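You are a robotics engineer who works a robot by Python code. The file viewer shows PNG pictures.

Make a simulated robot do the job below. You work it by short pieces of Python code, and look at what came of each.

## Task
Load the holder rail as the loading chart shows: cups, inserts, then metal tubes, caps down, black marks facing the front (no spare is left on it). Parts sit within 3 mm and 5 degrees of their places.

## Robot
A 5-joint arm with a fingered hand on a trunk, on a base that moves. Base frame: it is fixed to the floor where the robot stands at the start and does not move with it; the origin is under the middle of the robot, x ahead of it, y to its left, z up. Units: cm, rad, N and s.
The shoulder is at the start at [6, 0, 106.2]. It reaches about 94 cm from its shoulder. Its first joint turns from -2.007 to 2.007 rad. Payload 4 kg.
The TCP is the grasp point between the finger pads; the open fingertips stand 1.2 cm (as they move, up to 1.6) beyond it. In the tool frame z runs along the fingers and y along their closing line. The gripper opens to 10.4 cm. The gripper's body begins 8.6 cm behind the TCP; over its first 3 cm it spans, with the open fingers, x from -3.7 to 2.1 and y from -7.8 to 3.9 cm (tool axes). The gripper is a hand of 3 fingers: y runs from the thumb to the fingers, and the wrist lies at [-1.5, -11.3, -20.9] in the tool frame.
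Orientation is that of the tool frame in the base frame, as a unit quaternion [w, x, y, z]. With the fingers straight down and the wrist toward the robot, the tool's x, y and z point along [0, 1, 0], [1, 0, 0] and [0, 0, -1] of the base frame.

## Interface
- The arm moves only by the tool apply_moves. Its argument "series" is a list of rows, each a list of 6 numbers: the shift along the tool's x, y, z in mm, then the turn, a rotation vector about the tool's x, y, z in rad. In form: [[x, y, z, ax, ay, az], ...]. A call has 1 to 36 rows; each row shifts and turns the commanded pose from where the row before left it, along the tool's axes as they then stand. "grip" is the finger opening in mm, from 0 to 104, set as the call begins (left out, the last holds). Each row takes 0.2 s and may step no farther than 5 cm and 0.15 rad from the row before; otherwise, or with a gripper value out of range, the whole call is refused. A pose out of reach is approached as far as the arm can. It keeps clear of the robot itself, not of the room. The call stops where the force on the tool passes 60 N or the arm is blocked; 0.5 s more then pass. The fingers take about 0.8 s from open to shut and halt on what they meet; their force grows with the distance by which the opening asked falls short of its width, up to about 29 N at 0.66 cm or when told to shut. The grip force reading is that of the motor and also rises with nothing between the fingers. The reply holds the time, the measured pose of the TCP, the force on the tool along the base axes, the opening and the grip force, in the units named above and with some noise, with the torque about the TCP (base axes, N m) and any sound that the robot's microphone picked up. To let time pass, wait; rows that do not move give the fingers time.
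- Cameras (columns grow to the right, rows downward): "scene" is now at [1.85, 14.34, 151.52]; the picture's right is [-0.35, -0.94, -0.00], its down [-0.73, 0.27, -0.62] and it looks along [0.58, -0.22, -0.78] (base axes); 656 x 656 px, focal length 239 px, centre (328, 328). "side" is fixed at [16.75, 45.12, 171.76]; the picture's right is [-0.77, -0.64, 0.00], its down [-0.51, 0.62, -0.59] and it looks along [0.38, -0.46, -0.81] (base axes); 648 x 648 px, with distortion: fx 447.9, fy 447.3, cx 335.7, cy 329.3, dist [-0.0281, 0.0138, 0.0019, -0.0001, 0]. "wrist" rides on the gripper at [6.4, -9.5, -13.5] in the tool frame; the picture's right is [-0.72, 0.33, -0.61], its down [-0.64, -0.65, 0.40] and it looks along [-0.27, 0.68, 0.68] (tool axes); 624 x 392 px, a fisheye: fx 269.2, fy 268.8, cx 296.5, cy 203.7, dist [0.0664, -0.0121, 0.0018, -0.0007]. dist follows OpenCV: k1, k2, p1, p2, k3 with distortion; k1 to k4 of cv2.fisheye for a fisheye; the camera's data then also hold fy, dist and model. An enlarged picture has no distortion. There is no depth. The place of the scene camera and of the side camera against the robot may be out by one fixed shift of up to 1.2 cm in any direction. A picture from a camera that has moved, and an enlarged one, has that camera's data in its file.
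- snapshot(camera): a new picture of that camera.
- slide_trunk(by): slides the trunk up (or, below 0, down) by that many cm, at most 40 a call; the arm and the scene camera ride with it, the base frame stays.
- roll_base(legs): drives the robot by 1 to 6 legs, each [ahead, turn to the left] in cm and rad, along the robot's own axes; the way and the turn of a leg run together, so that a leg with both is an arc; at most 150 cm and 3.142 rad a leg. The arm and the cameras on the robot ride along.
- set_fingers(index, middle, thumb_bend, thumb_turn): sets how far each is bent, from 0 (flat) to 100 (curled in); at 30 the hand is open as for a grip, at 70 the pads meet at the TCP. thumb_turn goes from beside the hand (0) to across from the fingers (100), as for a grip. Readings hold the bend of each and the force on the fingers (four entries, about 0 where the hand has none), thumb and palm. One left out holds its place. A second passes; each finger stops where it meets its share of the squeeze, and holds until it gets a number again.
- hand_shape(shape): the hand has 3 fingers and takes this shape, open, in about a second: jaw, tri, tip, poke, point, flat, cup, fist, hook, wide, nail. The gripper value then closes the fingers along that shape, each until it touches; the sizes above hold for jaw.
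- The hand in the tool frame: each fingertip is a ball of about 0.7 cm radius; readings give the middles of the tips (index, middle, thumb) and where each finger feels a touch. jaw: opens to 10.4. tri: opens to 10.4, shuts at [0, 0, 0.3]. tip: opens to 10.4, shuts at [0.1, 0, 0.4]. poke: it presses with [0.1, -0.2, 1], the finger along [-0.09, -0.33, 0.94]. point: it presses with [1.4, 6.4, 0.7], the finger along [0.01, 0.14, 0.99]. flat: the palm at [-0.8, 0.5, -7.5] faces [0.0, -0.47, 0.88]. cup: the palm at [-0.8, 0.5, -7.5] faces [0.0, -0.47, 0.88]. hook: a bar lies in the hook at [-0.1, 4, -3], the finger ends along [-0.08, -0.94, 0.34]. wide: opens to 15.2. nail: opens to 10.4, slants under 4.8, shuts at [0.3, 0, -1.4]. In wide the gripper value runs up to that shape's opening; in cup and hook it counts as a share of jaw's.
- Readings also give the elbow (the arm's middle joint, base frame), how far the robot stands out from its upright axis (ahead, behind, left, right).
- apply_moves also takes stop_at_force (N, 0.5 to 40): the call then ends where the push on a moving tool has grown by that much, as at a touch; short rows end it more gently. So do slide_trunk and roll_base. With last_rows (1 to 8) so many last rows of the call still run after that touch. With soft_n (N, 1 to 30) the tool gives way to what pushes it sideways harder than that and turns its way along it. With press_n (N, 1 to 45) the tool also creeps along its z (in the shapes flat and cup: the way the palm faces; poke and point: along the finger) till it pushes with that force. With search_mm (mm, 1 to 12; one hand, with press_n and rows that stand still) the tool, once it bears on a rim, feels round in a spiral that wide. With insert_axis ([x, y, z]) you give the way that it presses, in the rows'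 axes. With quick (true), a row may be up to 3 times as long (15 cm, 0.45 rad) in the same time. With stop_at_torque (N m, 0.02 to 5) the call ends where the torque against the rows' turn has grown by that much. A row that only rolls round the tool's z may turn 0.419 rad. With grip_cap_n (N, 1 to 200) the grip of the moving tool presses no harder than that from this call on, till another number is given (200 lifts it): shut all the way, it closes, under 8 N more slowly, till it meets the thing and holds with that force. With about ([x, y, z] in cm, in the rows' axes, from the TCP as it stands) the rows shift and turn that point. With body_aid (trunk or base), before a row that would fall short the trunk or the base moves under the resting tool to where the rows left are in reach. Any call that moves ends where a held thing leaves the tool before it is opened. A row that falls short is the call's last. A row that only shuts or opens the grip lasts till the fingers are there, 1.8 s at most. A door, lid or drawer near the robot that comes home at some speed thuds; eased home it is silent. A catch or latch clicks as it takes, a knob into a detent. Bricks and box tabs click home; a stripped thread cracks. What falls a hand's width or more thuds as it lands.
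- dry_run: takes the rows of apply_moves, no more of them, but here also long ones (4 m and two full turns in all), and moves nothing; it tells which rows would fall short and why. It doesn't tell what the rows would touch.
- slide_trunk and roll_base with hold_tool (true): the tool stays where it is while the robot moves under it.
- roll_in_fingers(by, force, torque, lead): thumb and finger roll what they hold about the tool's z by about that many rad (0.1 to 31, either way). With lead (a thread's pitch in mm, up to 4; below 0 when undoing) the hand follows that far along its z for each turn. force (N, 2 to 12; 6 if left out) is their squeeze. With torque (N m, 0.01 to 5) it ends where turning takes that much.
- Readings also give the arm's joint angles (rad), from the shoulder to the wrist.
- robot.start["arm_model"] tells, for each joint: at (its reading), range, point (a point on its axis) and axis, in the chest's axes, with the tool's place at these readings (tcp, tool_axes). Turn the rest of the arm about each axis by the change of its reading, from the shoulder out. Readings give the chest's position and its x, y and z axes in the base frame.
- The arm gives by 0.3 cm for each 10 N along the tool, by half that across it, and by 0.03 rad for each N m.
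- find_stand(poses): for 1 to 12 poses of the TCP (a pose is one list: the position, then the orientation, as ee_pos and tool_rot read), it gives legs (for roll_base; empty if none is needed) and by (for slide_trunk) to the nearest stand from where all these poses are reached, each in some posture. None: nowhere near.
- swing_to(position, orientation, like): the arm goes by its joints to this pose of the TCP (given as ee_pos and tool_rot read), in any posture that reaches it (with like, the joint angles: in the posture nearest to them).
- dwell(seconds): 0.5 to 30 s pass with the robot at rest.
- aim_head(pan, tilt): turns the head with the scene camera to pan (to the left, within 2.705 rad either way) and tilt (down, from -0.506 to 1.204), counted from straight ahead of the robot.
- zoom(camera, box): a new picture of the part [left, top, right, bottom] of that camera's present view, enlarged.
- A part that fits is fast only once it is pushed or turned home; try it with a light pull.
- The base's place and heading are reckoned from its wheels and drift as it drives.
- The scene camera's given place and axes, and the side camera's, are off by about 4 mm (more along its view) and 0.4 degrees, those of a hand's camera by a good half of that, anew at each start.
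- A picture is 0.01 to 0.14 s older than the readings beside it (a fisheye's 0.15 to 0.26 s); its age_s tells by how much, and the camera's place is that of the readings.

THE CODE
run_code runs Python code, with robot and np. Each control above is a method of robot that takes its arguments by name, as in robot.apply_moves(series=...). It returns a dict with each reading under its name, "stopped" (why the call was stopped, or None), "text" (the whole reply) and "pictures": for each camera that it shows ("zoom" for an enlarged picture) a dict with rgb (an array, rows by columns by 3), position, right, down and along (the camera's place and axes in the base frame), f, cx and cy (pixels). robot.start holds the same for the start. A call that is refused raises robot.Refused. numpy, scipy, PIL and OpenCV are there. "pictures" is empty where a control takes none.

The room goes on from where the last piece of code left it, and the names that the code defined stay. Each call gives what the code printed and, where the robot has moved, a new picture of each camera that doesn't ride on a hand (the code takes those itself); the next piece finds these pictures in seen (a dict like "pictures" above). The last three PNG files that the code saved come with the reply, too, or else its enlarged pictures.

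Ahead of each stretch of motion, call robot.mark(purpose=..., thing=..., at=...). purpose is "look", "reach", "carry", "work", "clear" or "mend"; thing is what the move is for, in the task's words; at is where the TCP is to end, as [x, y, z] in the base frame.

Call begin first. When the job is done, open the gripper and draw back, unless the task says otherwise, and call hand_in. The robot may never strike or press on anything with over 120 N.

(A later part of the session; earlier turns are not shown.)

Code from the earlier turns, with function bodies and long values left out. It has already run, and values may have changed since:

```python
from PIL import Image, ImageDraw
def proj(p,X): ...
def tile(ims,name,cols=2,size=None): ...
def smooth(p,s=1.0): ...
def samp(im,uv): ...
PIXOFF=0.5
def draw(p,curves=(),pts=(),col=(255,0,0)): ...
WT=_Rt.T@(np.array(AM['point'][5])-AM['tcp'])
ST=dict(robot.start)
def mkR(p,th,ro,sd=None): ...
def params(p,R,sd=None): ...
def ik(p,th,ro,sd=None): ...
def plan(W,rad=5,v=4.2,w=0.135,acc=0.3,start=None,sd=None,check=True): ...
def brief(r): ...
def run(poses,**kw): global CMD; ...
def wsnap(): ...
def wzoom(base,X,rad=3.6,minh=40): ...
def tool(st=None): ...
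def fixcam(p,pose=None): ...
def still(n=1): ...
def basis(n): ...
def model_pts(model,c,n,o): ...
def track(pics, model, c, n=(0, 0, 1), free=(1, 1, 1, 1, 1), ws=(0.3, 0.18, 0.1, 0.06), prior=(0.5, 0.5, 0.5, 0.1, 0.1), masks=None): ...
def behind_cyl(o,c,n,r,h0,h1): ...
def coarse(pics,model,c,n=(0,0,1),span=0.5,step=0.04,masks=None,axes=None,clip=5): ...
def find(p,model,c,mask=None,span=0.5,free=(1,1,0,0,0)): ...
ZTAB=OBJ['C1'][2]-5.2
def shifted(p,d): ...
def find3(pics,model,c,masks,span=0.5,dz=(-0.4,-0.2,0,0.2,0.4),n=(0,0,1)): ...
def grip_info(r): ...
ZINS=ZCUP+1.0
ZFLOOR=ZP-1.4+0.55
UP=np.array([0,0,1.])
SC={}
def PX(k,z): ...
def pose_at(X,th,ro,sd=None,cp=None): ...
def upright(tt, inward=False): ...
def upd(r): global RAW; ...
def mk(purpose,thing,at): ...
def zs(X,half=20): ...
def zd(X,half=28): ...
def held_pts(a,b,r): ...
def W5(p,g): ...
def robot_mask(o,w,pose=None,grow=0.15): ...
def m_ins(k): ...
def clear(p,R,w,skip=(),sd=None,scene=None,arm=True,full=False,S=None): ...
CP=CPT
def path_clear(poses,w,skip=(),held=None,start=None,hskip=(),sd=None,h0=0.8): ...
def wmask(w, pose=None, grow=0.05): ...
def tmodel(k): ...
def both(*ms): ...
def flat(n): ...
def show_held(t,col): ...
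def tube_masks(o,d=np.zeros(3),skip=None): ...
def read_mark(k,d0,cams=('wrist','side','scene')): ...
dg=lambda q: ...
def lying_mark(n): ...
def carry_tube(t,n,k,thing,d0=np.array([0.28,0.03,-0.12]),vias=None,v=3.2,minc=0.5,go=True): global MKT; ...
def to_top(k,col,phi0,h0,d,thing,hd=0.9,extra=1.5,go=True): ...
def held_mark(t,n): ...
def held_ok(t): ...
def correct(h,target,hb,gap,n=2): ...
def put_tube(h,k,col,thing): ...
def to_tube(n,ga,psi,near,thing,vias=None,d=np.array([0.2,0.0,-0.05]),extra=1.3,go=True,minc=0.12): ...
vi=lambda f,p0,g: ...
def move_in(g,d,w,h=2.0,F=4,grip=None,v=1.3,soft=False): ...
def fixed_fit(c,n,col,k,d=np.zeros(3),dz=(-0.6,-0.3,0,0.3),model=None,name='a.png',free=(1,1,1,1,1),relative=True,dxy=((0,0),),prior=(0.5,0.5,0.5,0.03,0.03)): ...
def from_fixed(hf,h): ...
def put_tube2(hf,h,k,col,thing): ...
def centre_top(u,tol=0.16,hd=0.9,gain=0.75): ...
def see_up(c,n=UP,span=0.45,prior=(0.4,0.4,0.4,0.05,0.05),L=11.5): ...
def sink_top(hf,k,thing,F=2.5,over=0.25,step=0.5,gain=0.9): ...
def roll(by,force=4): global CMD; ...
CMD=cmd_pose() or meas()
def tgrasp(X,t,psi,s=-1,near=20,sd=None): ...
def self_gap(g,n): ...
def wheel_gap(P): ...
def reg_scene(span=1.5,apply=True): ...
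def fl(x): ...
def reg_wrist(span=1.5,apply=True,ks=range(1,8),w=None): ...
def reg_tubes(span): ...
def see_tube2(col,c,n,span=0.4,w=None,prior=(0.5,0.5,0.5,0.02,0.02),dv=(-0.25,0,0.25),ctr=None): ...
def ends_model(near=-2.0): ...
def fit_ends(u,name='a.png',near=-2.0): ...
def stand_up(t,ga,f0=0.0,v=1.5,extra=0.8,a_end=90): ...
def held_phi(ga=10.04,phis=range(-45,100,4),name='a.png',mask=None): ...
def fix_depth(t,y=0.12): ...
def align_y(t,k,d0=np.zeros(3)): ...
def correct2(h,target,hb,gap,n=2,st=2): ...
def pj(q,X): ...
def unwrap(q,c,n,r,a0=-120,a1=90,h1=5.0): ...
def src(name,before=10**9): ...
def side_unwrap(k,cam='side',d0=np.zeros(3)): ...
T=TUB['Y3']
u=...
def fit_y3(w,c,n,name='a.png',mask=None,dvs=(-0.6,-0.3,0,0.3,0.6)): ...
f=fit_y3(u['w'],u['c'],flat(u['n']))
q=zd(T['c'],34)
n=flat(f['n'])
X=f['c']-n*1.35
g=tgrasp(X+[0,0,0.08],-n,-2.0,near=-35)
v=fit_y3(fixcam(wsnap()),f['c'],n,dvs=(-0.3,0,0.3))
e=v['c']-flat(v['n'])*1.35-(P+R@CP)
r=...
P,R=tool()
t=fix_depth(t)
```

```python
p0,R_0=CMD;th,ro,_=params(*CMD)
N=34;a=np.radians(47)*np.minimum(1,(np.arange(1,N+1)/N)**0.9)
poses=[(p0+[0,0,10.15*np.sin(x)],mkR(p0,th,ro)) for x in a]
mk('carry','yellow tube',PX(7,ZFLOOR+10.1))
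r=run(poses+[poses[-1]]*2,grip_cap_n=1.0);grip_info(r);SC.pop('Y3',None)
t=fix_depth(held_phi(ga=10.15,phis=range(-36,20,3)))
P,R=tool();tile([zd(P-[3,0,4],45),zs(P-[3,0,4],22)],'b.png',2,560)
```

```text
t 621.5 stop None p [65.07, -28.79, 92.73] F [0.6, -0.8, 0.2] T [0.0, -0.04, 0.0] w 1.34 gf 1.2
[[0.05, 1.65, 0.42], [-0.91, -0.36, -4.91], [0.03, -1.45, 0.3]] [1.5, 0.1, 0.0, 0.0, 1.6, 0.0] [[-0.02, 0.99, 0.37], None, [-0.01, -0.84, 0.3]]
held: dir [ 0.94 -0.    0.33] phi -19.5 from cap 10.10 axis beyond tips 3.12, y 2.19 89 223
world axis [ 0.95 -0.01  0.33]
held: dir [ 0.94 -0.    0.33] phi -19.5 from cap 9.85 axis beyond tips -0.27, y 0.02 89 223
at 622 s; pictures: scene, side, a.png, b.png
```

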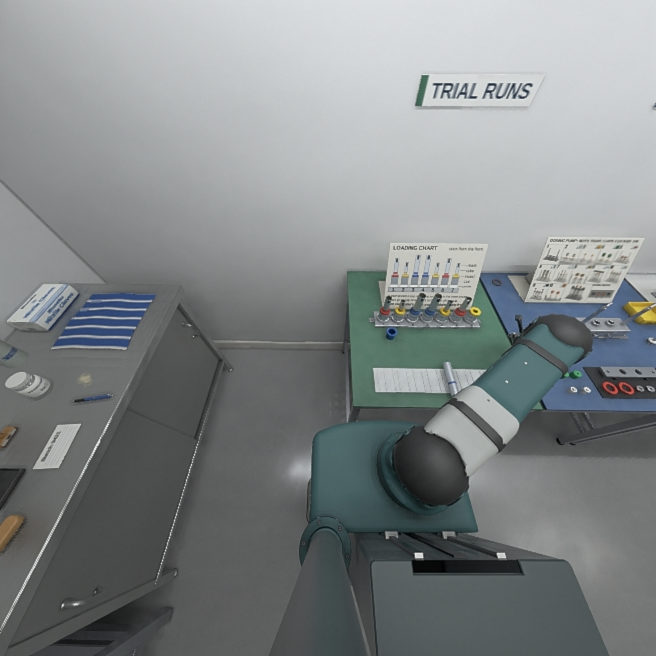

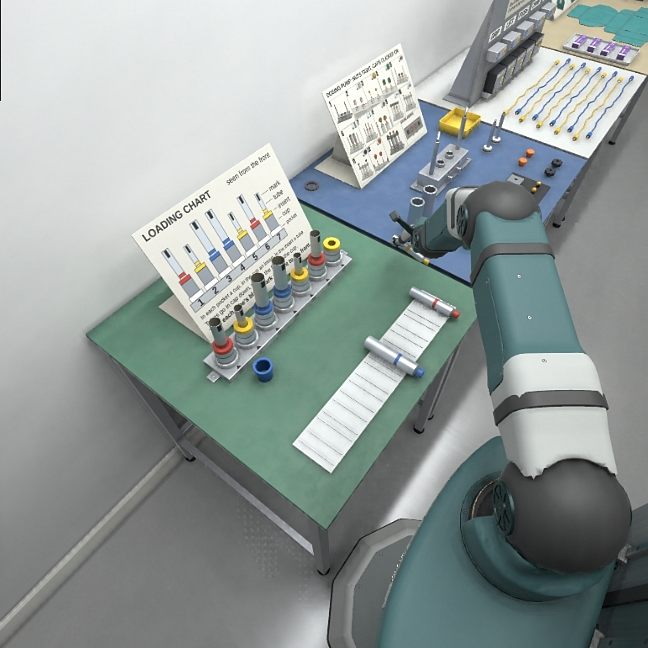

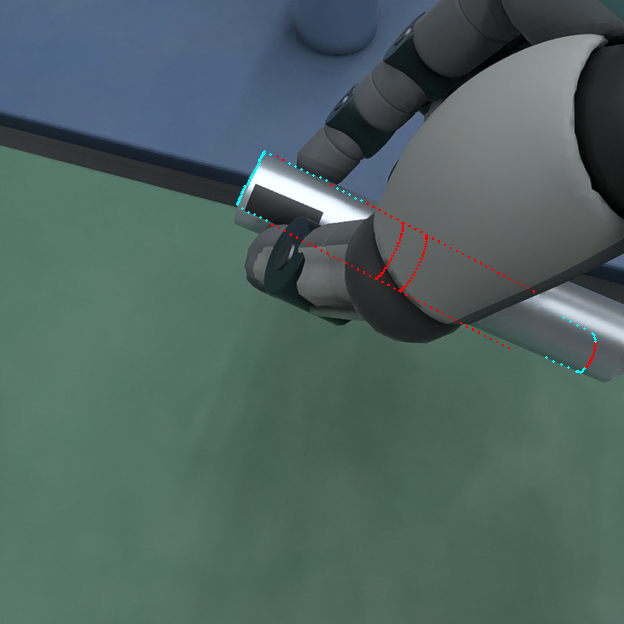

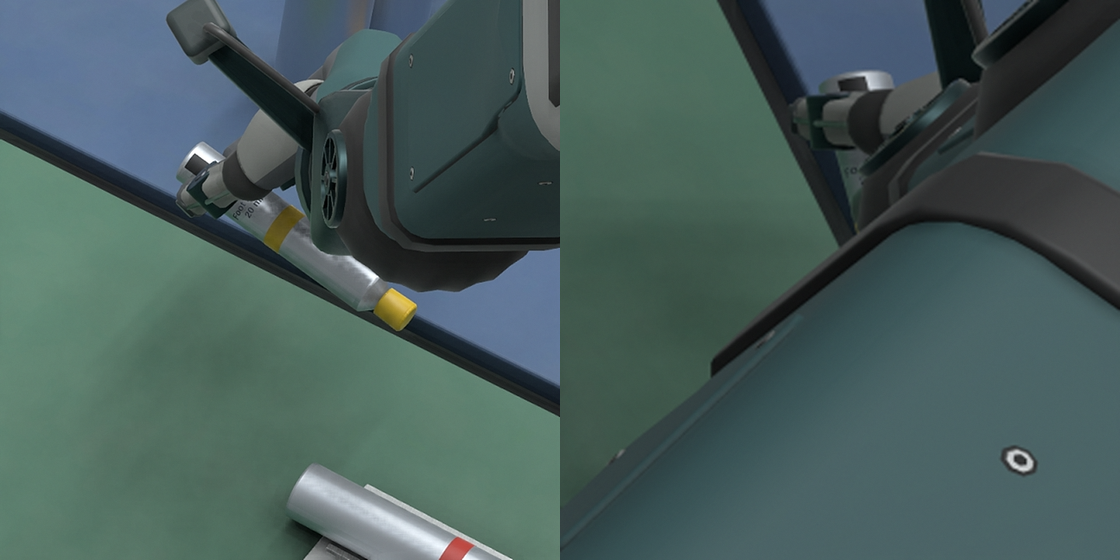

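```python
print(src('track'));print(src('coarse'));print(src('shifted'));print(src('robot_mask'))
```

```text
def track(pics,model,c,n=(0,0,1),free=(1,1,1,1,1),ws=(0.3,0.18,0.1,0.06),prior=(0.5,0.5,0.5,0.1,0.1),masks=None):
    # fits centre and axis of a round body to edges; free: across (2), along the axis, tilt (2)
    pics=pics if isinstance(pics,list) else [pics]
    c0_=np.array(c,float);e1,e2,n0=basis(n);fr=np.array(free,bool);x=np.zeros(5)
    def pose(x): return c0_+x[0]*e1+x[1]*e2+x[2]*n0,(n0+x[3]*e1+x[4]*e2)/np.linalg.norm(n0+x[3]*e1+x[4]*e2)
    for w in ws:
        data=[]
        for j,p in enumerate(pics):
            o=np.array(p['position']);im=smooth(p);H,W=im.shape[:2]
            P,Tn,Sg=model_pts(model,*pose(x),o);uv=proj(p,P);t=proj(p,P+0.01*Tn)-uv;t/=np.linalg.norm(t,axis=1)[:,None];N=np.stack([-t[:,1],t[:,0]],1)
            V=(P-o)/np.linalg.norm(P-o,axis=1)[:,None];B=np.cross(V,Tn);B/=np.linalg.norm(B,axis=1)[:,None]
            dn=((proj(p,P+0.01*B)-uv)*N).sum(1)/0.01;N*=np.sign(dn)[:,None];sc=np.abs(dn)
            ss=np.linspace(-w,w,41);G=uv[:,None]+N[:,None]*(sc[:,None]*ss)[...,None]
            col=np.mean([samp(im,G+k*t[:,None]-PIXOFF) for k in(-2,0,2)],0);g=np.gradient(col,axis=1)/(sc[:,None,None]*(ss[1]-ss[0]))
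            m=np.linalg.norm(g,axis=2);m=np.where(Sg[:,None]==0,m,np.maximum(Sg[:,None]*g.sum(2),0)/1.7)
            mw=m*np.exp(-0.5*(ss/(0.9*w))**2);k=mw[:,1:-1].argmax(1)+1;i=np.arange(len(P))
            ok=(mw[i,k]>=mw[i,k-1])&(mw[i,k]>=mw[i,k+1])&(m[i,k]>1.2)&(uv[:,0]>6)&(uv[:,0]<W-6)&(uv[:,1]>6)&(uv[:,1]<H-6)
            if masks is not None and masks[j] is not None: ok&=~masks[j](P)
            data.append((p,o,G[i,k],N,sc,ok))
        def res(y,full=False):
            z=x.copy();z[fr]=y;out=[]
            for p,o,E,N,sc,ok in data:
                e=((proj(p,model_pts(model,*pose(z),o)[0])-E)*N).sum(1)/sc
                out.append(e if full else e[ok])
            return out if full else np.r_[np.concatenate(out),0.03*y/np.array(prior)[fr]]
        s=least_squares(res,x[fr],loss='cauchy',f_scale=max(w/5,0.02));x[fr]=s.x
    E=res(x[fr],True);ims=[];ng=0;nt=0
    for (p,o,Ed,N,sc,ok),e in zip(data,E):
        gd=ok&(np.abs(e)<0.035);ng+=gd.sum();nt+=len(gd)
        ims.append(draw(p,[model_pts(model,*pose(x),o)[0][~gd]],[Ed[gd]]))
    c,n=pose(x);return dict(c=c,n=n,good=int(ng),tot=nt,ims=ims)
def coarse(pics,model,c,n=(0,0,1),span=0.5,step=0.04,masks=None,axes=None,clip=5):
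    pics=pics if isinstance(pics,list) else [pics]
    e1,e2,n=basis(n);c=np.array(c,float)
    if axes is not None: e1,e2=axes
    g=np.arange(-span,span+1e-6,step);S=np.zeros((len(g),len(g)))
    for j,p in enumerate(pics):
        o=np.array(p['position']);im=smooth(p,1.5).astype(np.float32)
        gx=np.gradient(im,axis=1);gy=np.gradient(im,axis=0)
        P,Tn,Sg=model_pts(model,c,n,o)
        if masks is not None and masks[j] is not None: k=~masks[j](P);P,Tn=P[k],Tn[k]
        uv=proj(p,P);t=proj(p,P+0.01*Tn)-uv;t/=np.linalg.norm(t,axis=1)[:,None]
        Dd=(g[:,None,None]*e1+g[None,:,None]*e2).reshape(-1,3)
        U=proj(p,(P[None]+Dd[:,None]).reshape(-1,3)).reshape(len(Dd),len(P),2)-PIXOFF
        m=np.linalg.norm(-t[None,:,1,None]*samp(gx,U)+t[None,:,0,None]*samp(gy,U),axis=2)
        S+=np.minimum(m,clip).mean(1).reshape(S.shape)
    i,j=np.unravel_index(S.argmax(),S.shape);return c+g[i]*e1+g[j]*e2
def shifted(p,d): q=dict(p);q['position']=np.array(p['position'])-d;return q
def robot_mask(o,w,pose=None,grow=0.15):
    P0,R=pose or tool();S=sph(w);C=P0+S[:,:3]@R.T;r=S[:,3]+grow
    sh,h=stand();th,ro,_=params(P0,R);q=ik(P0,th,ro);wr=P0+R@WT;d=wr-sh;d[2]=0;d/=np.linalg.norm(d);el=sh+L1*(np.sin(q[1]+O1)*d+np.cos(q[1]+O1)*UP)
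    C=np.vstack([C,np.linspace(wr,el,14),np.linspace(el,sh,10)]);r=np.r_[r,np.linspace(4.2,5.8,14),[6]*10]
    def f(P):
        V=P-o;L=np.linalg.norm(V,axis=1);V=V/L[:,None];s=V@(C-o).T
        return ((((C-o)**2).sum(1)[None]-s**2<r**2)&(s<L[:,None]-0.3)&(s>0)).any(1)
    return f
at 622 s; pictures: none, as the robot has not moved
```

```python
from scipy.optimize import minimize
YM=[('sil',0.928,-9.3,-0.15),('circ',0.928,0,'near',0),('circ',0.928,-5.5,'near',0),('circ',0.928,-4.7,'near',0),('sil',0.625,-11.3,-10.4),('circ',0.62,-11.47,'near',0)]
def thumb_mask(cam):
    P0,R=tool();th=np.array(ST['fingertips'])[2]
    segs=[(th,th+[0,-0.9,-2.2],0.85),(th+[0,-0.9,-2.2],[0.3,-3.6,-5.2],0.8),([0.3,-3.6,-5.2],[0.2,-2.0,-9],1.45)]
    def hm(Q):
        tt=np.linspace(0.3,0.99,80)[None,:,None];X=(cam+(Q[:,None]-cam)*tt-P0)@R;mm=np.zeros(len(Q),bool)
        for a,b,r in segs:
            a=np.array(a,float);b=np.array(b,float);u=np.clip((X-a)@(b-a)/((b-a)@(b-a)),0,1);mm|=(np.linalg.norm(X-a-u[...,None]*(b-a),axis=2)<r).any(1)
        return mm
    return hm
def pinned(p,phis,ga0=10.15,mask=None,span=0.15):
    P,R=tool();tp=np.array(ST['fingertips']);m=(tp[0]+tp[2])/2;m[1]=0.08;o=np.array(p['position'])
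    im=smooth(p,1.6).astype(np.float32);gx=np.gradient(im,axis=1);gy=np.gradient(im,axis=0);H,W=im.shape[:2]
    def pose(x):
        ph=np.radians(x[0]);nt=np.array([np.cos(ph),x[3],-np.sin(ph)]);nt/=np.linalg.norm(nt);n=R@nt;a=P+R@m;e=np.cross(n,a-o);e/=np.linalg.norm(e)
        return a+(11.5-x[1])*n+x[2]*e,n
    def score(x,k):
        Q,Tn,_=model_pts(YM,*pose(x),o)
        if len(Q)!=len(k): return 0
        Q,Tn=Q[k],Tn[k];uv=proj(p,Q);t_=proj(p,Q+0.01*Tn)-uv;t_/=np.linalg.norm(t_,axis=1)[:,None];U=uv-PIXOFF
        return np.minimum(np.linalg.norm(-t_[:,1,None]*samp(gx,U)+t_[:,0,None]*samp(gy,U),axis=1),6).sum()
    out=[]
    for ph in phis:
        Q=model_pts(YM,*pose([ph,ga0,0,0]),o)[0];uv=proj(p,Q);k=(uv>5).all(1)&(uv[:,0]<W-5)&(uv[:,1]<H-5)
        if mask is not None: k&=~mask(Q)
        b=max(((score([ph,g_,e_,0],k),ph,g_,e_) for g_ in np.arange(ga0-2*span,ga0+2*span+.01,0.05 if span<0.2 else 0.1) for e_ in np.arange(-span,span+.001,0.05)));out.append((b,k))
    b,k=max(out,key=lambda a:a[0][0])
    s=minimize(lambda x:-score(x,k)+2e4*x[3]**2,[b[1],b[2],b[3],0],method='Nelder-Mead',options=dict(initial_simplex=np.array([b[1],b[2],b[3],0])+np.vstack([np.zeros(4),np.diag([1,0.05,0.04,0.01])]),xatol=0.002,fatol=0.05))
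    c,n=pose(s.x);print('phi %.1f ga %.2f across %.2f yaw %.3f'%tuple(s.x),'score %.1f per pt of %d'%(-s.fun/k.sum(),k.sum()),'axis',n.round(3))
    Q=model_pts(YM,c,n,o)[0];return dict(c=c,n=n,ct=R.T@(c-P),nt=R.T@n,phi=s.x[0],ga=s.x[1],good=int(k.sum()),tot=len(k),im=draw(p,[Q[k]]))
def see_held(phis,side=True):
    P,R=tool();ph=np.radians(np.mean(list(phis)));mid=P+R@(np.array([0,0.1,0.35])-4.6*np.array([np.cos(ph),0,-np.sin(ph)]))
    w=fixcam(wsnap());p=fixcam(wzoom(w,mid,7.6));t=pinned(p,phis,mask=thumb_mask(p['position']));t['w']=w;ims=[t['im']]
    if side:
        q=zd(mid,36);s=pinned(q,phis,mask=robot_mask(q['position'],1.9,grow=0),span=0.5);ims.append(s['im']);t['s']=s
    tile(ims,'a.png',2,640);return t
t=see_held(range(-36,-8,1))
```

```text
phi -27.8 ga 10.19 across -0.02 yaw -0.006 score 5.9 per pt of 88 axis [ 0.98 -0.    0.19]
phi -29.1 ga 9.74 across 0.29 yaw -0.004 score 6.0 per pt of 142 axis [ 0.99 -0.    0.16]
at 622 s; pictures: a.png
```

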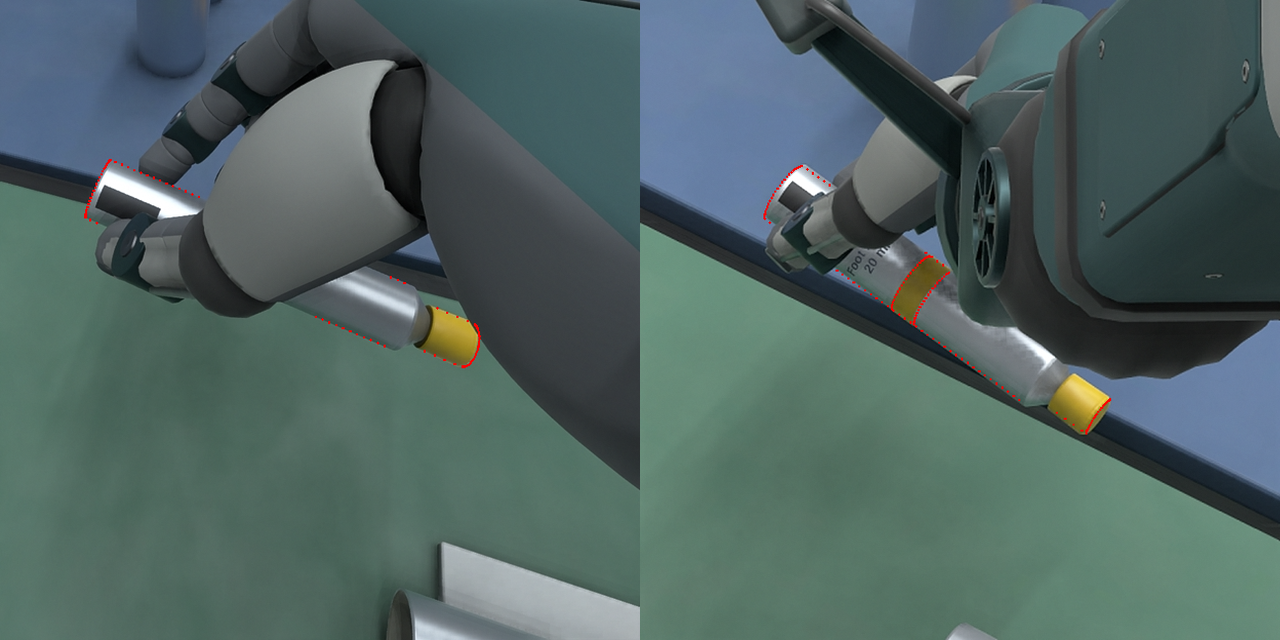

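```python
r=upd(robot.dwell(seconds=8));brief(r);grip_info(r)
t=see_held(range(-28,12,1))
```

```text
t 629.5 stop None p [65.07, -28.79, 92.72] F [-0.2, 0.1, -0.3] T [0.0, 0.02, 0.03] w 1.34 gf 0.6
[[0.05, 1.65, 0.42], [-0.91, -0.36, -4.91], [0.03, -1.45, 0.3]] [1.4, 0.0, 0.0, 0.0, 1.5, 0.2] [[-0.06, 1.02, 0.39], None, [0.05, -0.8, 0.26]]
phi -27.7 ga 10.19 across -0.03 yaw -0.007 score 5.9 per pt of 88 axis [ 0.98 -0.    0.19]
phi -28.4 ga 9.70 across 0.25 yaw 0.000 score 5.9 per pt of 148 axis [ 0.98 -0.01  0.18]
at 630 s; pictures: scene, side, a.png
```

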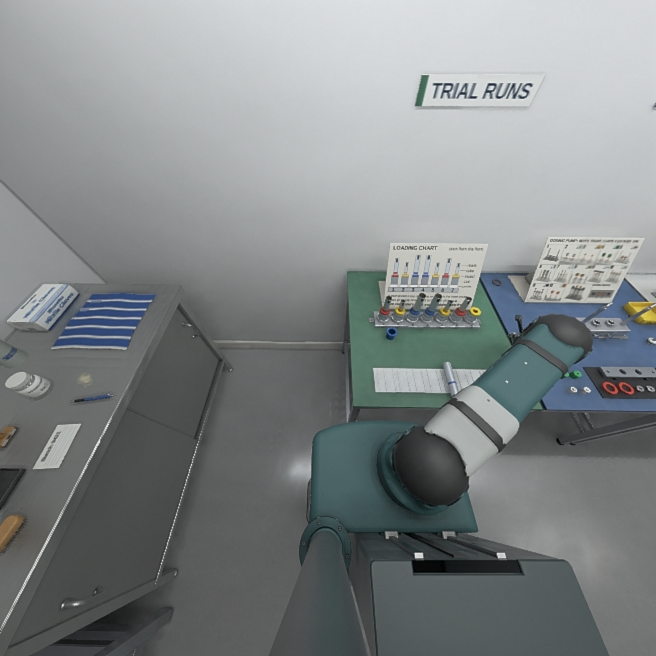

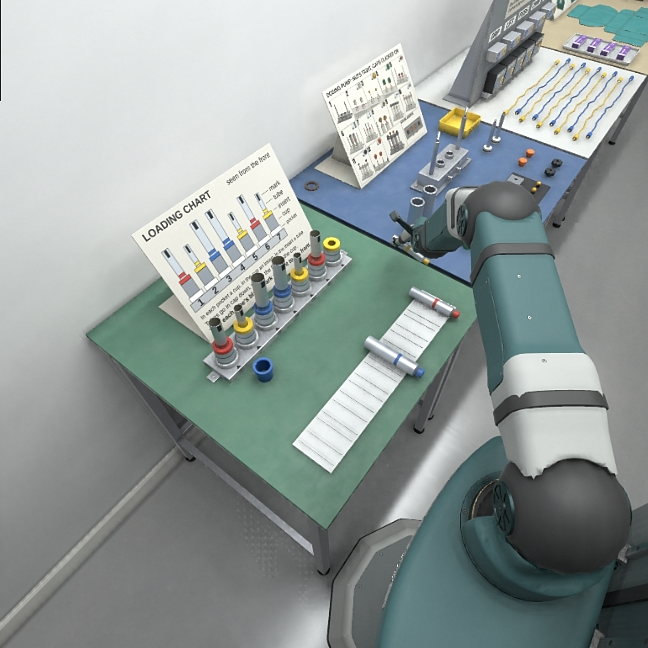

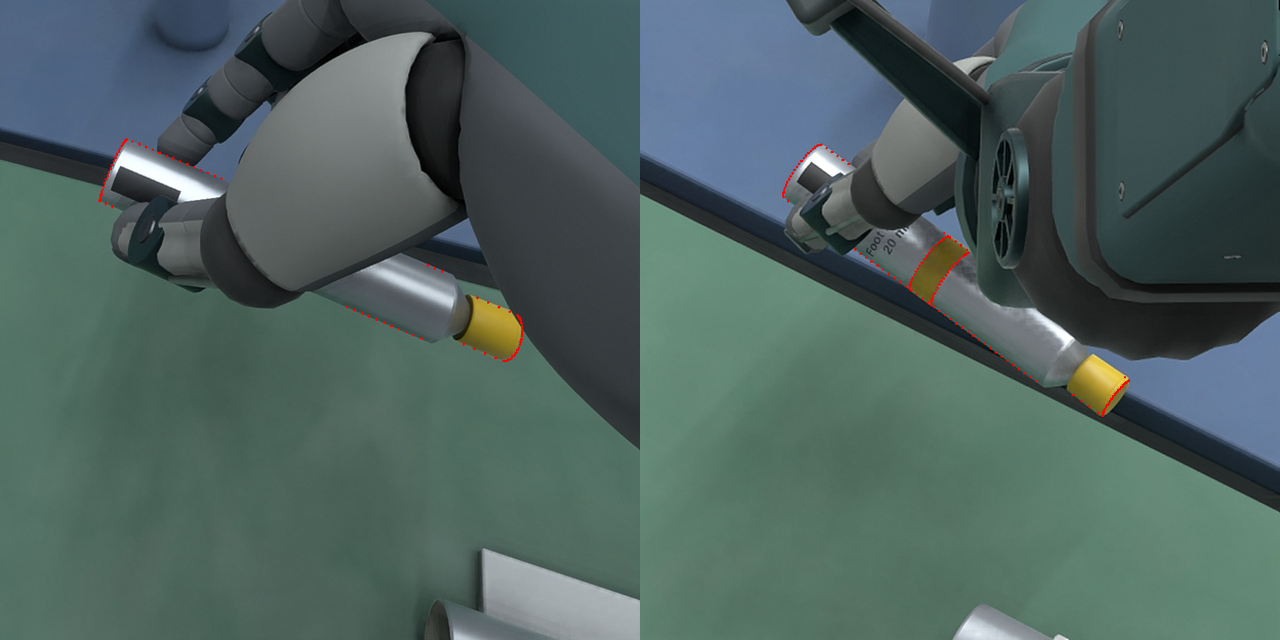

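```python
print(src('m_ins'));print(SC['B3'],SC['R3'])
for phi in (-34,-30,-27,-22):
    ph=np.radians(phi);th,ro=upright(np.array([-np.cos(ph),0,np.sin(ph)]))
    for gap in (1.0,-1.0,-2.0):
        p,R=pose_at(PX(7,ZINS+gap+10.19),th,ro);q=ik(p,th,ro)
        print(phi,gap,None if q is None else (dg(q),(p+R@WT).round(1),[c[:3] for c in clear(p,R,1.9,(),full=True)[:3]]))
```

```text
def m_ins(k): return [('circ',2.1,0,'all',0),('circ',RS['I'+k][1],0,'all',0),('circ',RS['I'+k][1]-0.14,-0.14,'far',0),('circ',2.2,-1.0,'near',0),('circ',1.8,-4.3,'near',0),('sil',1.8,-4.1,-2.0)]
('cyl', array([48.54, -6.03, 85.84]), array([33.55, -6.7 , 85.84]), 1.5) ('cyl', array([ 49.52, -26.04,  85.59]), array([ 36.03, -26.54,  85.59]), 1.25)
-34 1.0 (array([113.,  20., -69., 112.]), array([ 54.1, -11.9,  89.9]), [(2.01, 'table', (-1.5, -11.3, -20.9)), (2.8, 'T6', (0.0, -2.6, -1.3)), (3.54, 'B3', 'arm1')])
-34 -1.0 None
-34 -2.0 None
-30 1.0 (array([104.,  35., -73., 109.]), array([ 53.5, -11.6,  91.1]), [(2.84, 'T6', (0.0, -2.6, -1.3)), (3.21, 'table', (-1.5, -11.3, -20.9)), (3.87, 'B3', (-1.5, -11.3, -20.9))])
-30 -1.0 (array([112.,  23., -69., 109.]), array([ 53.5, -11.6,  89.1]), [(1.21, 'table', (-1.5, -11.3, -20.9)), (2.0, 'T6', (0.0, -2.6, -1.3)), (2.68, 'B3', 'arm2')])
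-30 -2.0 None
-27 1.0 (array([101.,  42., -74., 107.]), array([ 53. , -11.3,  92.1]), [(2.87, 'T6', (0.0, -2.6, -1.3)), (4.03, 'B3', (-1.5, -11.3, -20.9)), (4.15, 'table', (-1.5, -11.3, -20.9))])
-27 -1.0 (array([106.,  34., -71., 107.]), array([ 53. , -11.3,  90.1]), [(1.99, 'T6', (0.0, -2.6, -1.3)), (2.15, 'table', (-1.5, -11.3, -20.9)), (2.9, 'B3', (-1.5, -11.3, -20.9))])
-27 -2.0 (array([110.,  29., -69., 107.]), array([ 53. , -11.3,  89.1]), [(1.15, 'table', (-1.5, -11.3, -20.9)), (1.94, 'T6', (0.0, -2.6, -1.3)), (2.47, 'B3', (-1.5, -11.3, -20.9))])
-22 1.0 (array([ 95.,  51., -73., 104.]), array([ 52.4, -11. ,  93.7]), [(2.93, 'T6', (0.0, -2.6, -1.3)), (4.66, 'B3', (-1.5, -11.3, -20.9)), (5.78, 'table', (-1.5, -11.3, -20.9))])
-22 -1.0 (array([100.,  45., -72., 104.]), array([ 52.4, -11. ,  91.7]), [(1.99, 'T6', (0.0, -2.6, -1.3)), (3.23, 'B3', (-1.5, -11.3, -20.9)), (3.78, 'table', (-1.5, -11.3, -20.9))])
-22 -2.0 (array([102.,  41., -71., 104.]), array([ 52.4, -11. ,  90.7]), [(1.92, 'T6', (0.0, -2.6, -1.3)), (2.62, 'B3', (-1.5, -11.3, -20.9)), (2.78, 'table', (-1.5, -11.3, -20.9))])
at 630 s; pictures: none, as the robot has not moved
```

```python
def beta_pose(beta):
    ph=np.radians(beta);return upright(np.array([-np.cos(ph),0,np.sin(ph)]))
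d7=np.array([-0.35,-0.25,-0.13]);L=11.5
th1,ro1=beta_pose(-20);ph=np.radians(-29.5);tt=dict(t);tt['nt']=np.array([np.cos(ph),0,-np.sin(ph)]);tt['ct']=np.array([0.04,0.08,0.36])+1.31*tt['nt']
p1,R1=pose_at(PX(7,ZINS+1.0)+d7,th1,ro1,cp=tt['ct']-L*tt['nt']);gp=dict(p=p1,R=R1,th=th1,ro=ro1)
p0=CMD[0];th,ro,_=params(*CMD);f=lambda a,X:[*X,th+a*(th1-th),ro+a*(ro1-ro)]
W=[f(0.15,p0+[1,1.5,5]),f(0.8,p1+[-4.5,-3,1.2]),W5(p1,gp)]
poses=plan(W,rad=4,v=2.8,acc=0.25,w=0.12);hp=held_pts(tt['ct'],tt['ct']-L*tt['nt'],0.93)
c=path_clear(poses,1.9,held=hp);print(p1,(R1@tt['nt']).round(3),dg(ik(p1,th1,ro1)))
if c>0.7:
    mk('carry','yellow tube',p1);r=run(poses+[poses[-1]]*2,grip_cap_n=4);grip_info(r)
    t=see_held(range(-40,-18,1))
```

```text
15 rows; clearance [('held-cup7', (0.72, '25/25')), ('T6', (2.63, (0.0, -2.9, -2.7), '25/25')), ('held-cup6', (3.8, '25/25')), ('held-T6', (4.63, '25/25')), ('B3', (5.5, (-1.5, -11.3, -20.9), '25/25')), ('held-P7', (5.52, '25/25'))]
[ 73.07 -21.41 102.7 ] [0.17 0.01 0.99] [ 96.  48. -70. 102.]
t 633.0 stop None p [78.64, -16.79, 102.92] F [-0.4, -0.5, -0.1] T [0.01, -0.01, -0.02] w 1.46 gf 4.2
[[0.13, 1.51, 0.43], [-0.89, -0.37, -5.5], [-0.07, -1.36, 0.38]] [4.2, 0.0, 0.1, 0.0, 4.3, 0.0] [[0.14, 1.03, 0.37], None, [0.03, -0.72, 0.37]]
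phi -27.3 ga 10.19 across -0.09 yaw -0.009 score 6.0 per pt of 88 axis [0.13 0.01 0.99]
phi -29.5 ga 9.88 across 0.32 yaw 0.007 score 5.6 per pt of 107 axis [ 0.17 -0.    0.99]
at 633 s; pictures: scene, side, a.png
```

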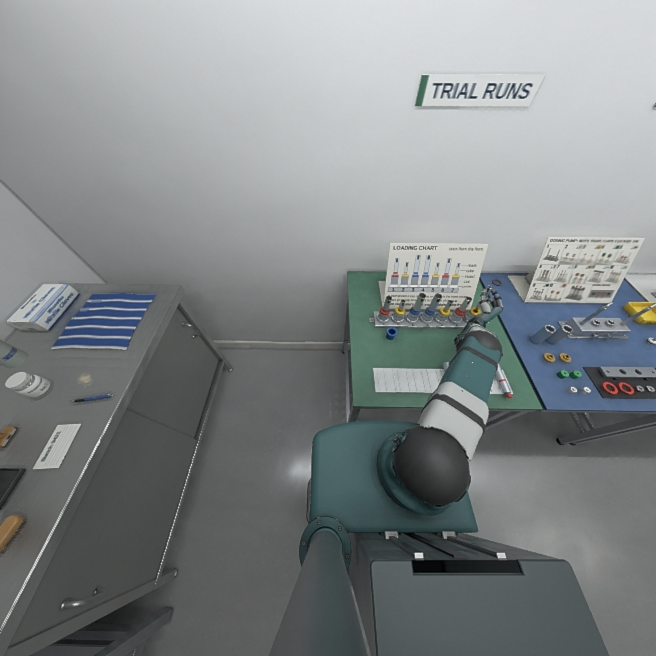

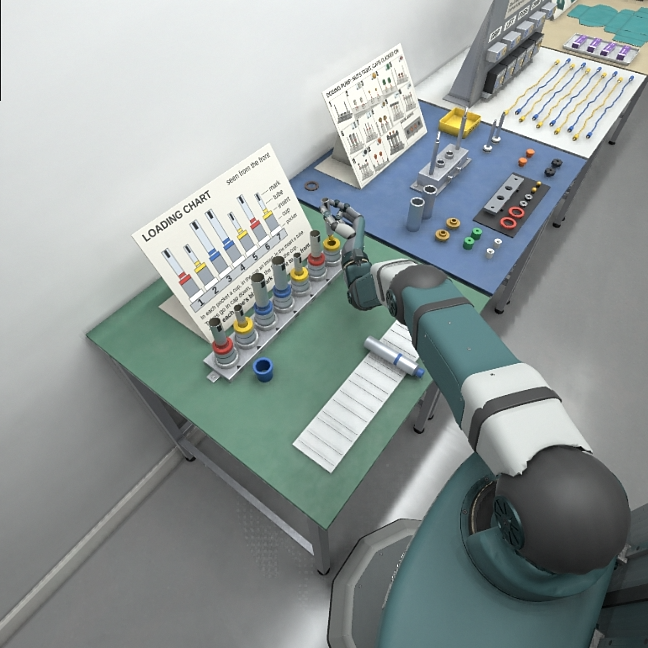

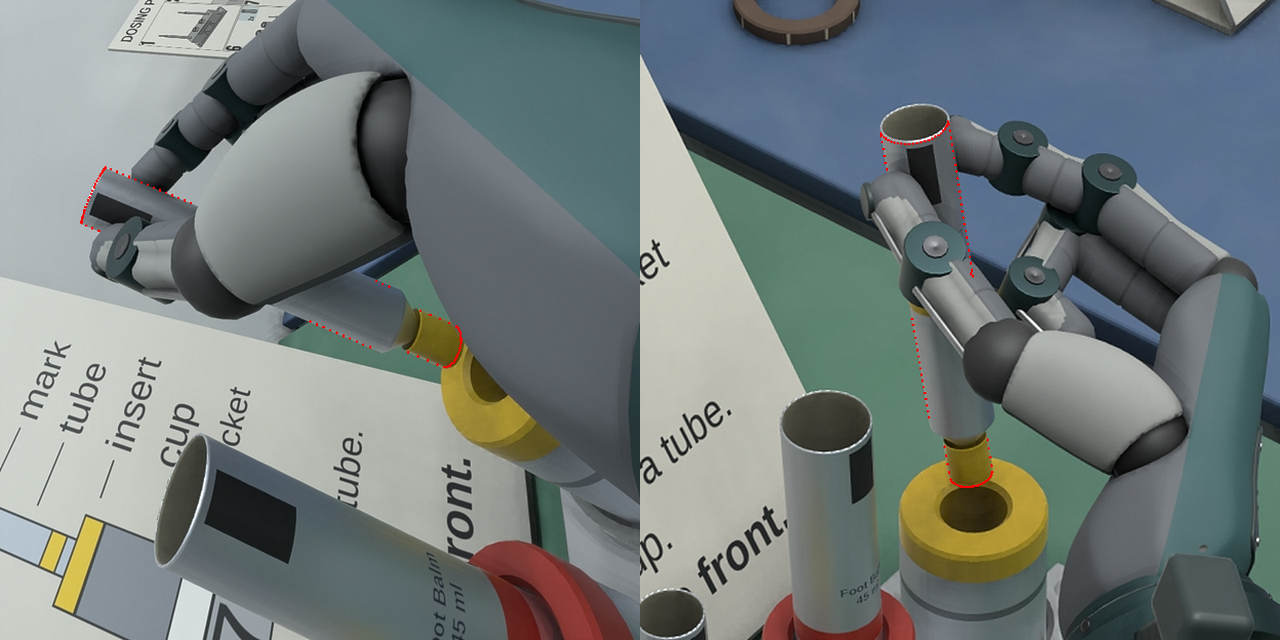

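```python
print(src('wmask'))
def align7(t,d0,k=7):
    w=t['w'];P,R=tool();c=P+R@t['ct'];n=R@t['nt'];X=PX(k,ZINS);L=11.5
    q=fixcam(wzoom(w,X+d0-[0,0,0.6],3.6));ms=both(behind_cyl(q['position'],c,n,1.0,-L+1.5,0.1),behind_cyl(q['position'],c,n,0.7,-L-0.1,0.1),wmask(1.9),*tube_masks(q['position'],d0))
    v=find3([q],m_ins('Y')[:4]+[('sil',2.2,-4.3,-0.3),('circ',2.2,-2.26,'near',0),('circ',2.2,-2.56,'near',0)],X+d0,[ms],0.7,dz=(-0.4,0,0.4));d=v['c']-X
    h=dict(t);h.update(c=c-d,n=n,d=d,err=v['c']-(c-L*n));print('wrist: d',d,v['good'],v['tot'],'axis',n.round(3),'err',h['err'],'view',basis(X-q['position'])[2].round(2));ims=list(v['ims']);mod=tmodel('Y')+[('circ',0.62,-11.47,'near',0)]
    pics=[];masks=[]
    for cam,half in(('side',32),('scene',16)):
        q=(zd if cam=='side' else zs)(h['c']-n*6.2,half);rm=both(robot_mask(q['position'],1.9,(P-d,R),grow=0),*tube_masks(q['position']))
        f=find(q,m_ins('Y')[:4],X,both(rm,behind_cyl(q['position'],h['c'],n,1.05,-L-0.1,0.1)),span=0.5);off=f['c']-X if f['good']>40 else np.zeros(3)
        q=shifted(q,off);e1,e2,vv=basis(h['c']-6*n-q['position']);cc=coarse(q,mod,h['c'],n,span=0.6,step=0.025,masks=[rm],axes=(e1,e2))
        print('  ',cam,'insert off',off,f['good'],'tube seen off',cc-h['c'],'view',vv.round(2));pics.append(q);masks.append(rm);ims.append(draw(q,[model_pts(mod,h['c'],n,q['position'])[0],model_pts(m_ins('Y')[:4],X,UP,q['position'])[0]]))
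    f=track(pics,mod,h['c'],n,masks=masks,ws=(0.3,0.18,0.1,0.05),prior=(0.2,0.2,0.1,0.02,0.02));print('fixed: axis',f['n'].round(3),f['good'],f['tot'],'err',X-(f['c']-L*f['n']));h['f']=f;h['err2']=X-(f['c']-L*f['n'])
    tile(ims,'a.png',3,560);return h
h=align7(t,d7)
```

```text
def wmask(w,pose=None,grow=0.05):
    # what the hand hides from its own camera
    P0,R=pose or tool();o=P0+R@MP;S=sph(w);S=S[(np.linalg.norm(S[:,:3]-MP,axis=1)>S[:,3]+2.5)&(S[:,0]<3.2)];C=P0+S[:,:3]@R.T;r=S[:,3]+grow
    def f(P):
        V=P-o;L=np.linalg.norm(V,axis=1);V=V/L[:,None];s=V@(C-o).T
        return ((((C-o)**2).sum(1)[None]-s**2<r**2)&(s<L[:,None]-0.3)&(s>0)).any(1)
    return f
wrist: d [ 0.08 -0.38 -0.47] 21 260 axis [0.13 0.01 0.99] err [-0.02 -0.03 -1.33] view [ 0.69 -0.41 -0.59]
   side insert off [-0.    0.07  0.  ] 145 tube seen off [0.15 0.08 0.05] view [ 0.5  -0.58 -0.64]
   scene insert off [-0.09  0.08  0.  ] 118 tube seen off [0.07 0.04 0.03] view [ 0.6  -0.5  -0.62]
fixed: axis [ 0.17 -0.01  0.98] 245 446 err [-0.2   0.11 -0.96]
at 633 s; pictures: a.png
```

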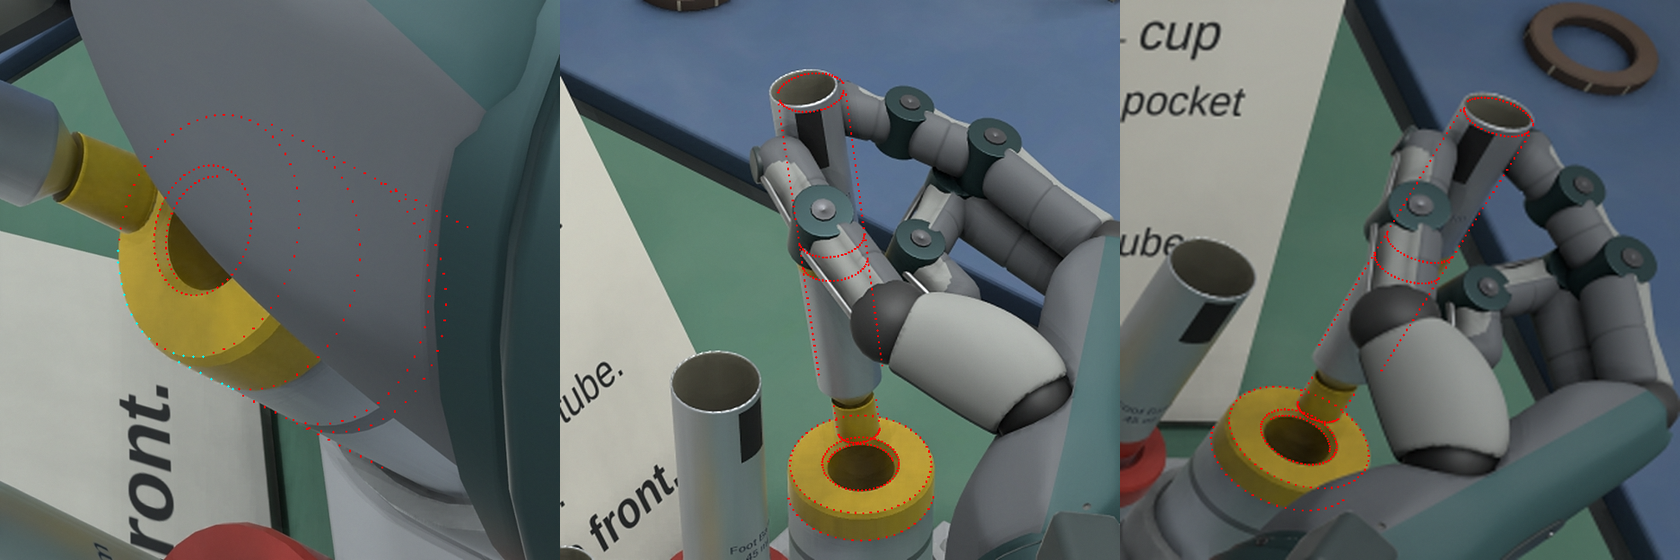

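```python
d7=np.array([-0.3,-0.15,-0.13])
p0=CMD[0].copy();th,ro,_=params(*CMD)
Ps=[p0+x for x in np.array([[-0.15,0.09,-0.35],[-0.2,0.13,-0.9],[-0.25,0.13,-1.45],[-0.29,0.13,-1.92]])]
poses=[(x,mkR(x,th,ro)) for x in Ps];c=path_clear(poses,1.9)
r=run(poses+[poses[-1]]*2,stop_at_force=3.0);grip_info(r)
t=see_held(range(-36,-18,1))
X=PX(7,ZINS);ims=[]
for q in (zd(X-[0,0,1],22),zs(X-[0,0,1],11)): ims.append(draw(q,[model_pts(m_ins('Y')[:4],X,UP,q['position'])[0]]))
ims.append(fixcam(wzoom(t['w'],X+d7,3.6))['rgb']);tile(ims,'b.png',3,560)
```

```text
4 rows; clearance [('T6', (1.73, (0.0, -2.6, -1.3), '4/4')), ('B3', (3.94, (-1.5, -11.3, -20.9), '4/4')), ('table', (4.28, (-1.5, -11.3, -20.9), '4/4')), ('cup7', (4.58, (-1.9, 2.0, -8.8), '4/4'))]
t 634.5 stop None p [78.37, -16.64, 100.95] F [-0.3, -0.4, 0.3] T [0.01, 0.01, 0.05] w 1.46 gf 4.0
[[0.13, 1.51, 0.43], [-0.89, -0.37, -5.5], [-0.07, -1.36, 0.38]] [4.2, 0.1, 0.1, 0.1, 4.1, 0.0] [[0.06, 1.04, 0.43], None, [0.02, -0.76, 0.26]]
phi -27.4 ga 10.20 across -0.11 yaw -0.005 score 5.0 per pt of 88 axis [0.13 0.01 0.99]
phi -29.2 ga 9.57 across 0.33 yaw 0.006 score 5.5 per pt of 107 axis [ 0.16 -0.    0.99]
at 634 s; pictures: scene, side, a.png, b.png
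```

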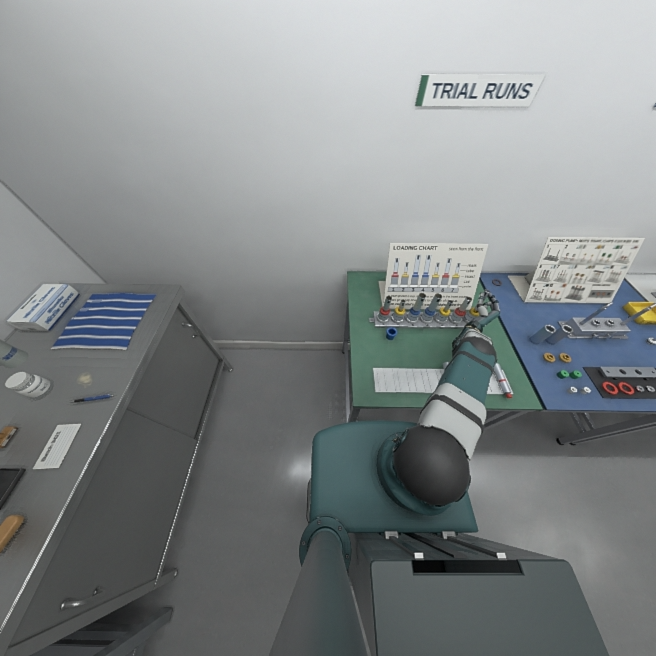

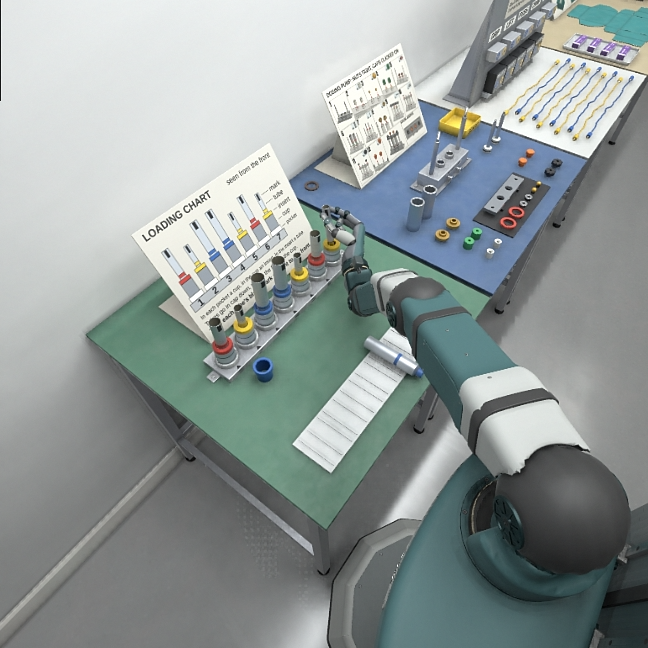

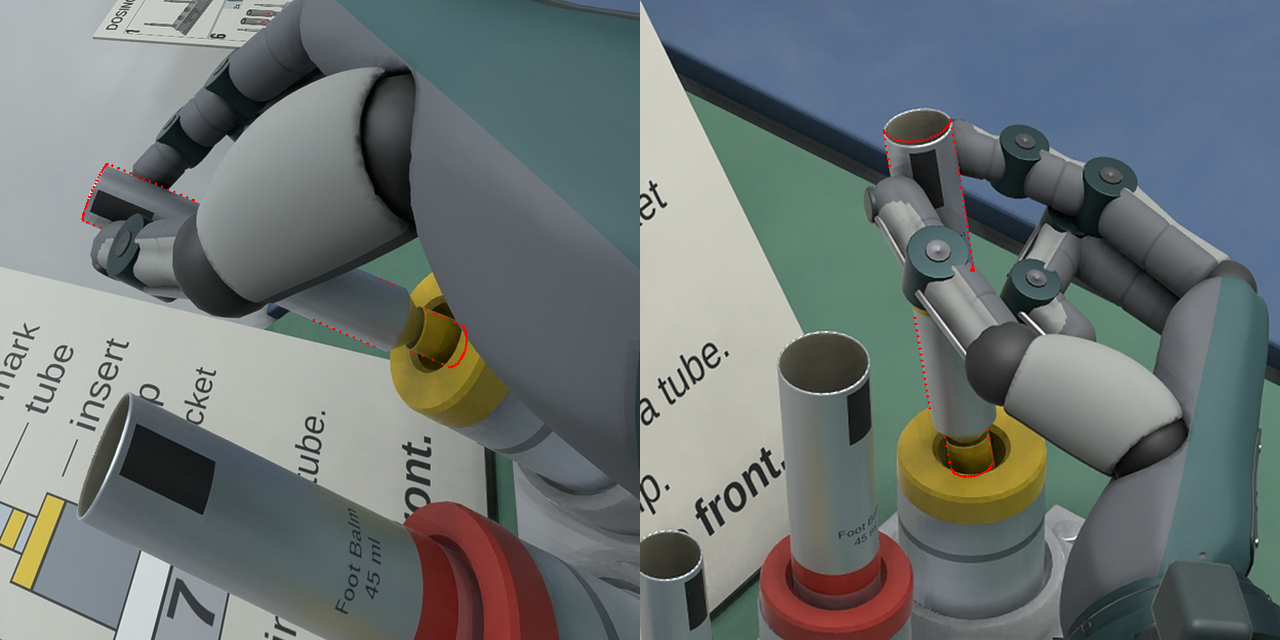

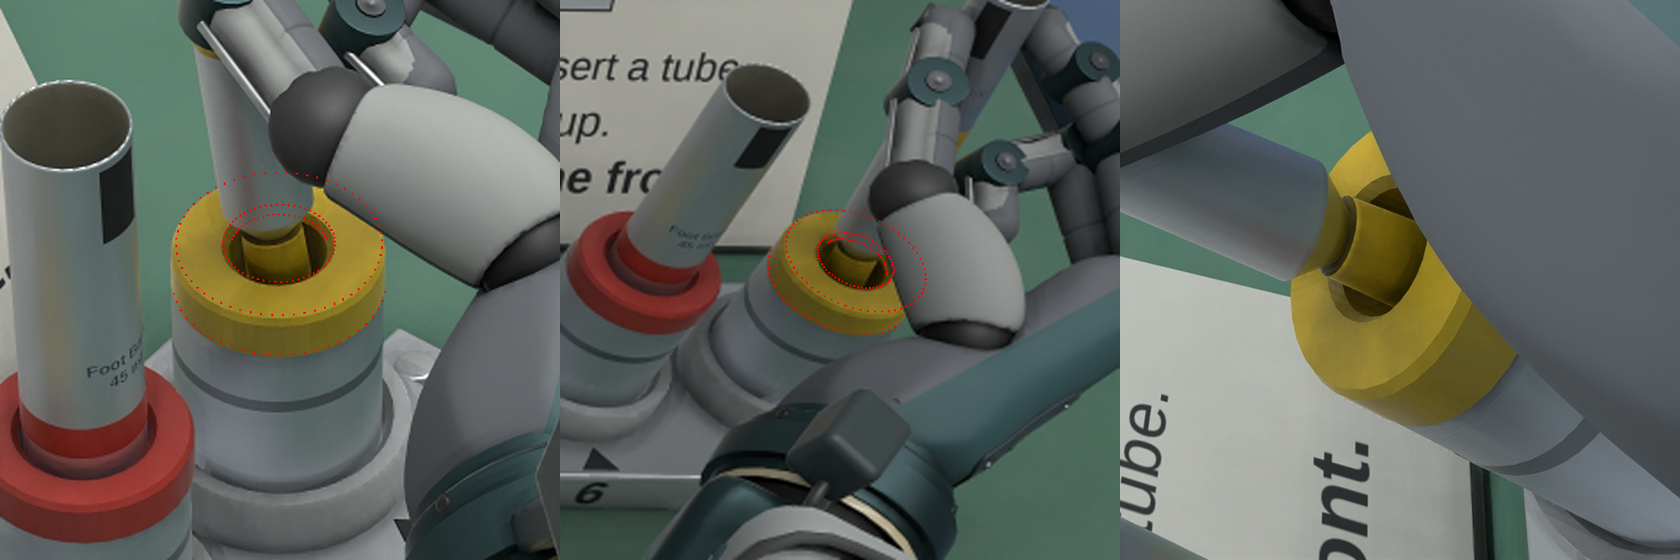

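```python
P,R=tool();bias=CMD[0]-P;X0=P+R@CP;X1=PX(7,ZINS-1.12+10.19)+d7;print('pinch now',X0-X1,'bias',bias)
N=10;poses=[]
for i in range(1,N+1):
    s=i/N;s=0.5*s+0.5*(3*s*s-2*s**3);b=-20+17*s;th,ro=beta_pose(b);p,R_=pose_at(X0+(X1-X0)*min(1,1.25*s)+bias,th,ro);poses.append((p,R_))
c=path_clear([(p-bias,R_) for p,R_ in poses],1.9,start=tool())
mk('carry','yellow tube',PX(7,ZFLOOR+10.19))
r=run(still(1)+poses+[poses[-1]]*2,grip_cap_n=1.0,stop_at_force=3.5);grip_info(r)
t=see_held(range(-24,6,1))
def look7(t):
    X=PX(7,ZINS);ims=[]
    for q in (zd(X-[0,0,2],24),zs(X-[0,0,2],12)): ims.append(draw(q,[model_pts(m_ins('Y')[:4],X,UP,q['position'])[0]]))
    ims.append(fixcam(wzoom(t['w'],X+d7,3.6))['rgb']);tile(ims,'b.png',3,560)
look7(t)
```

```text
pinch now [1.39 0.21 0.06] bias [-0.06 -0.01  0.02]
10 rows; clearance [('T6', (1.74, (0.0, -2.6, -1.3), '1/10')), ('B3', (4.04, (-1.5, -11.3, -20.9), '1/10')), ('table', (4.63, (-1.5, -11.3, -20.9), '1/10')), ('cup7', (4.76, (-1.9, 2.0, -8.8), '1/10')), ('cup6', (7.7, (0.1, -2.8, -6.0), '6/10'))]
t 637.2 stop None p [76.92, -16.81, 101.03] F [-0.7, -0.7, 0.5] T [0.02, -0.01, 0.01] w 1.4 gf 0.9
[[-0.02, 1.55, 0.42], [-0.78, -0.41, -5.01], [0.09, -1.48, 0.3]] [1.6, 0.1, 0.1, 0.0, 1.6, 0.0] [[0.03, 0.98, 0.37], None, [0.07, -0.82, 0.3]]
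phi -2.5 ga 9.91 across -0.04 yaw -0.007 score 5.4 per pt of 86 axis [-0.01  0.01  1.  ]
phi -3.6 ga 9.56 across 0.49 yaw -0.007 score 5.5 per pt of 124 axis [0.01 0.01 1.  ]
at 637 s; pictures: scene, side, a.png, b.png
```

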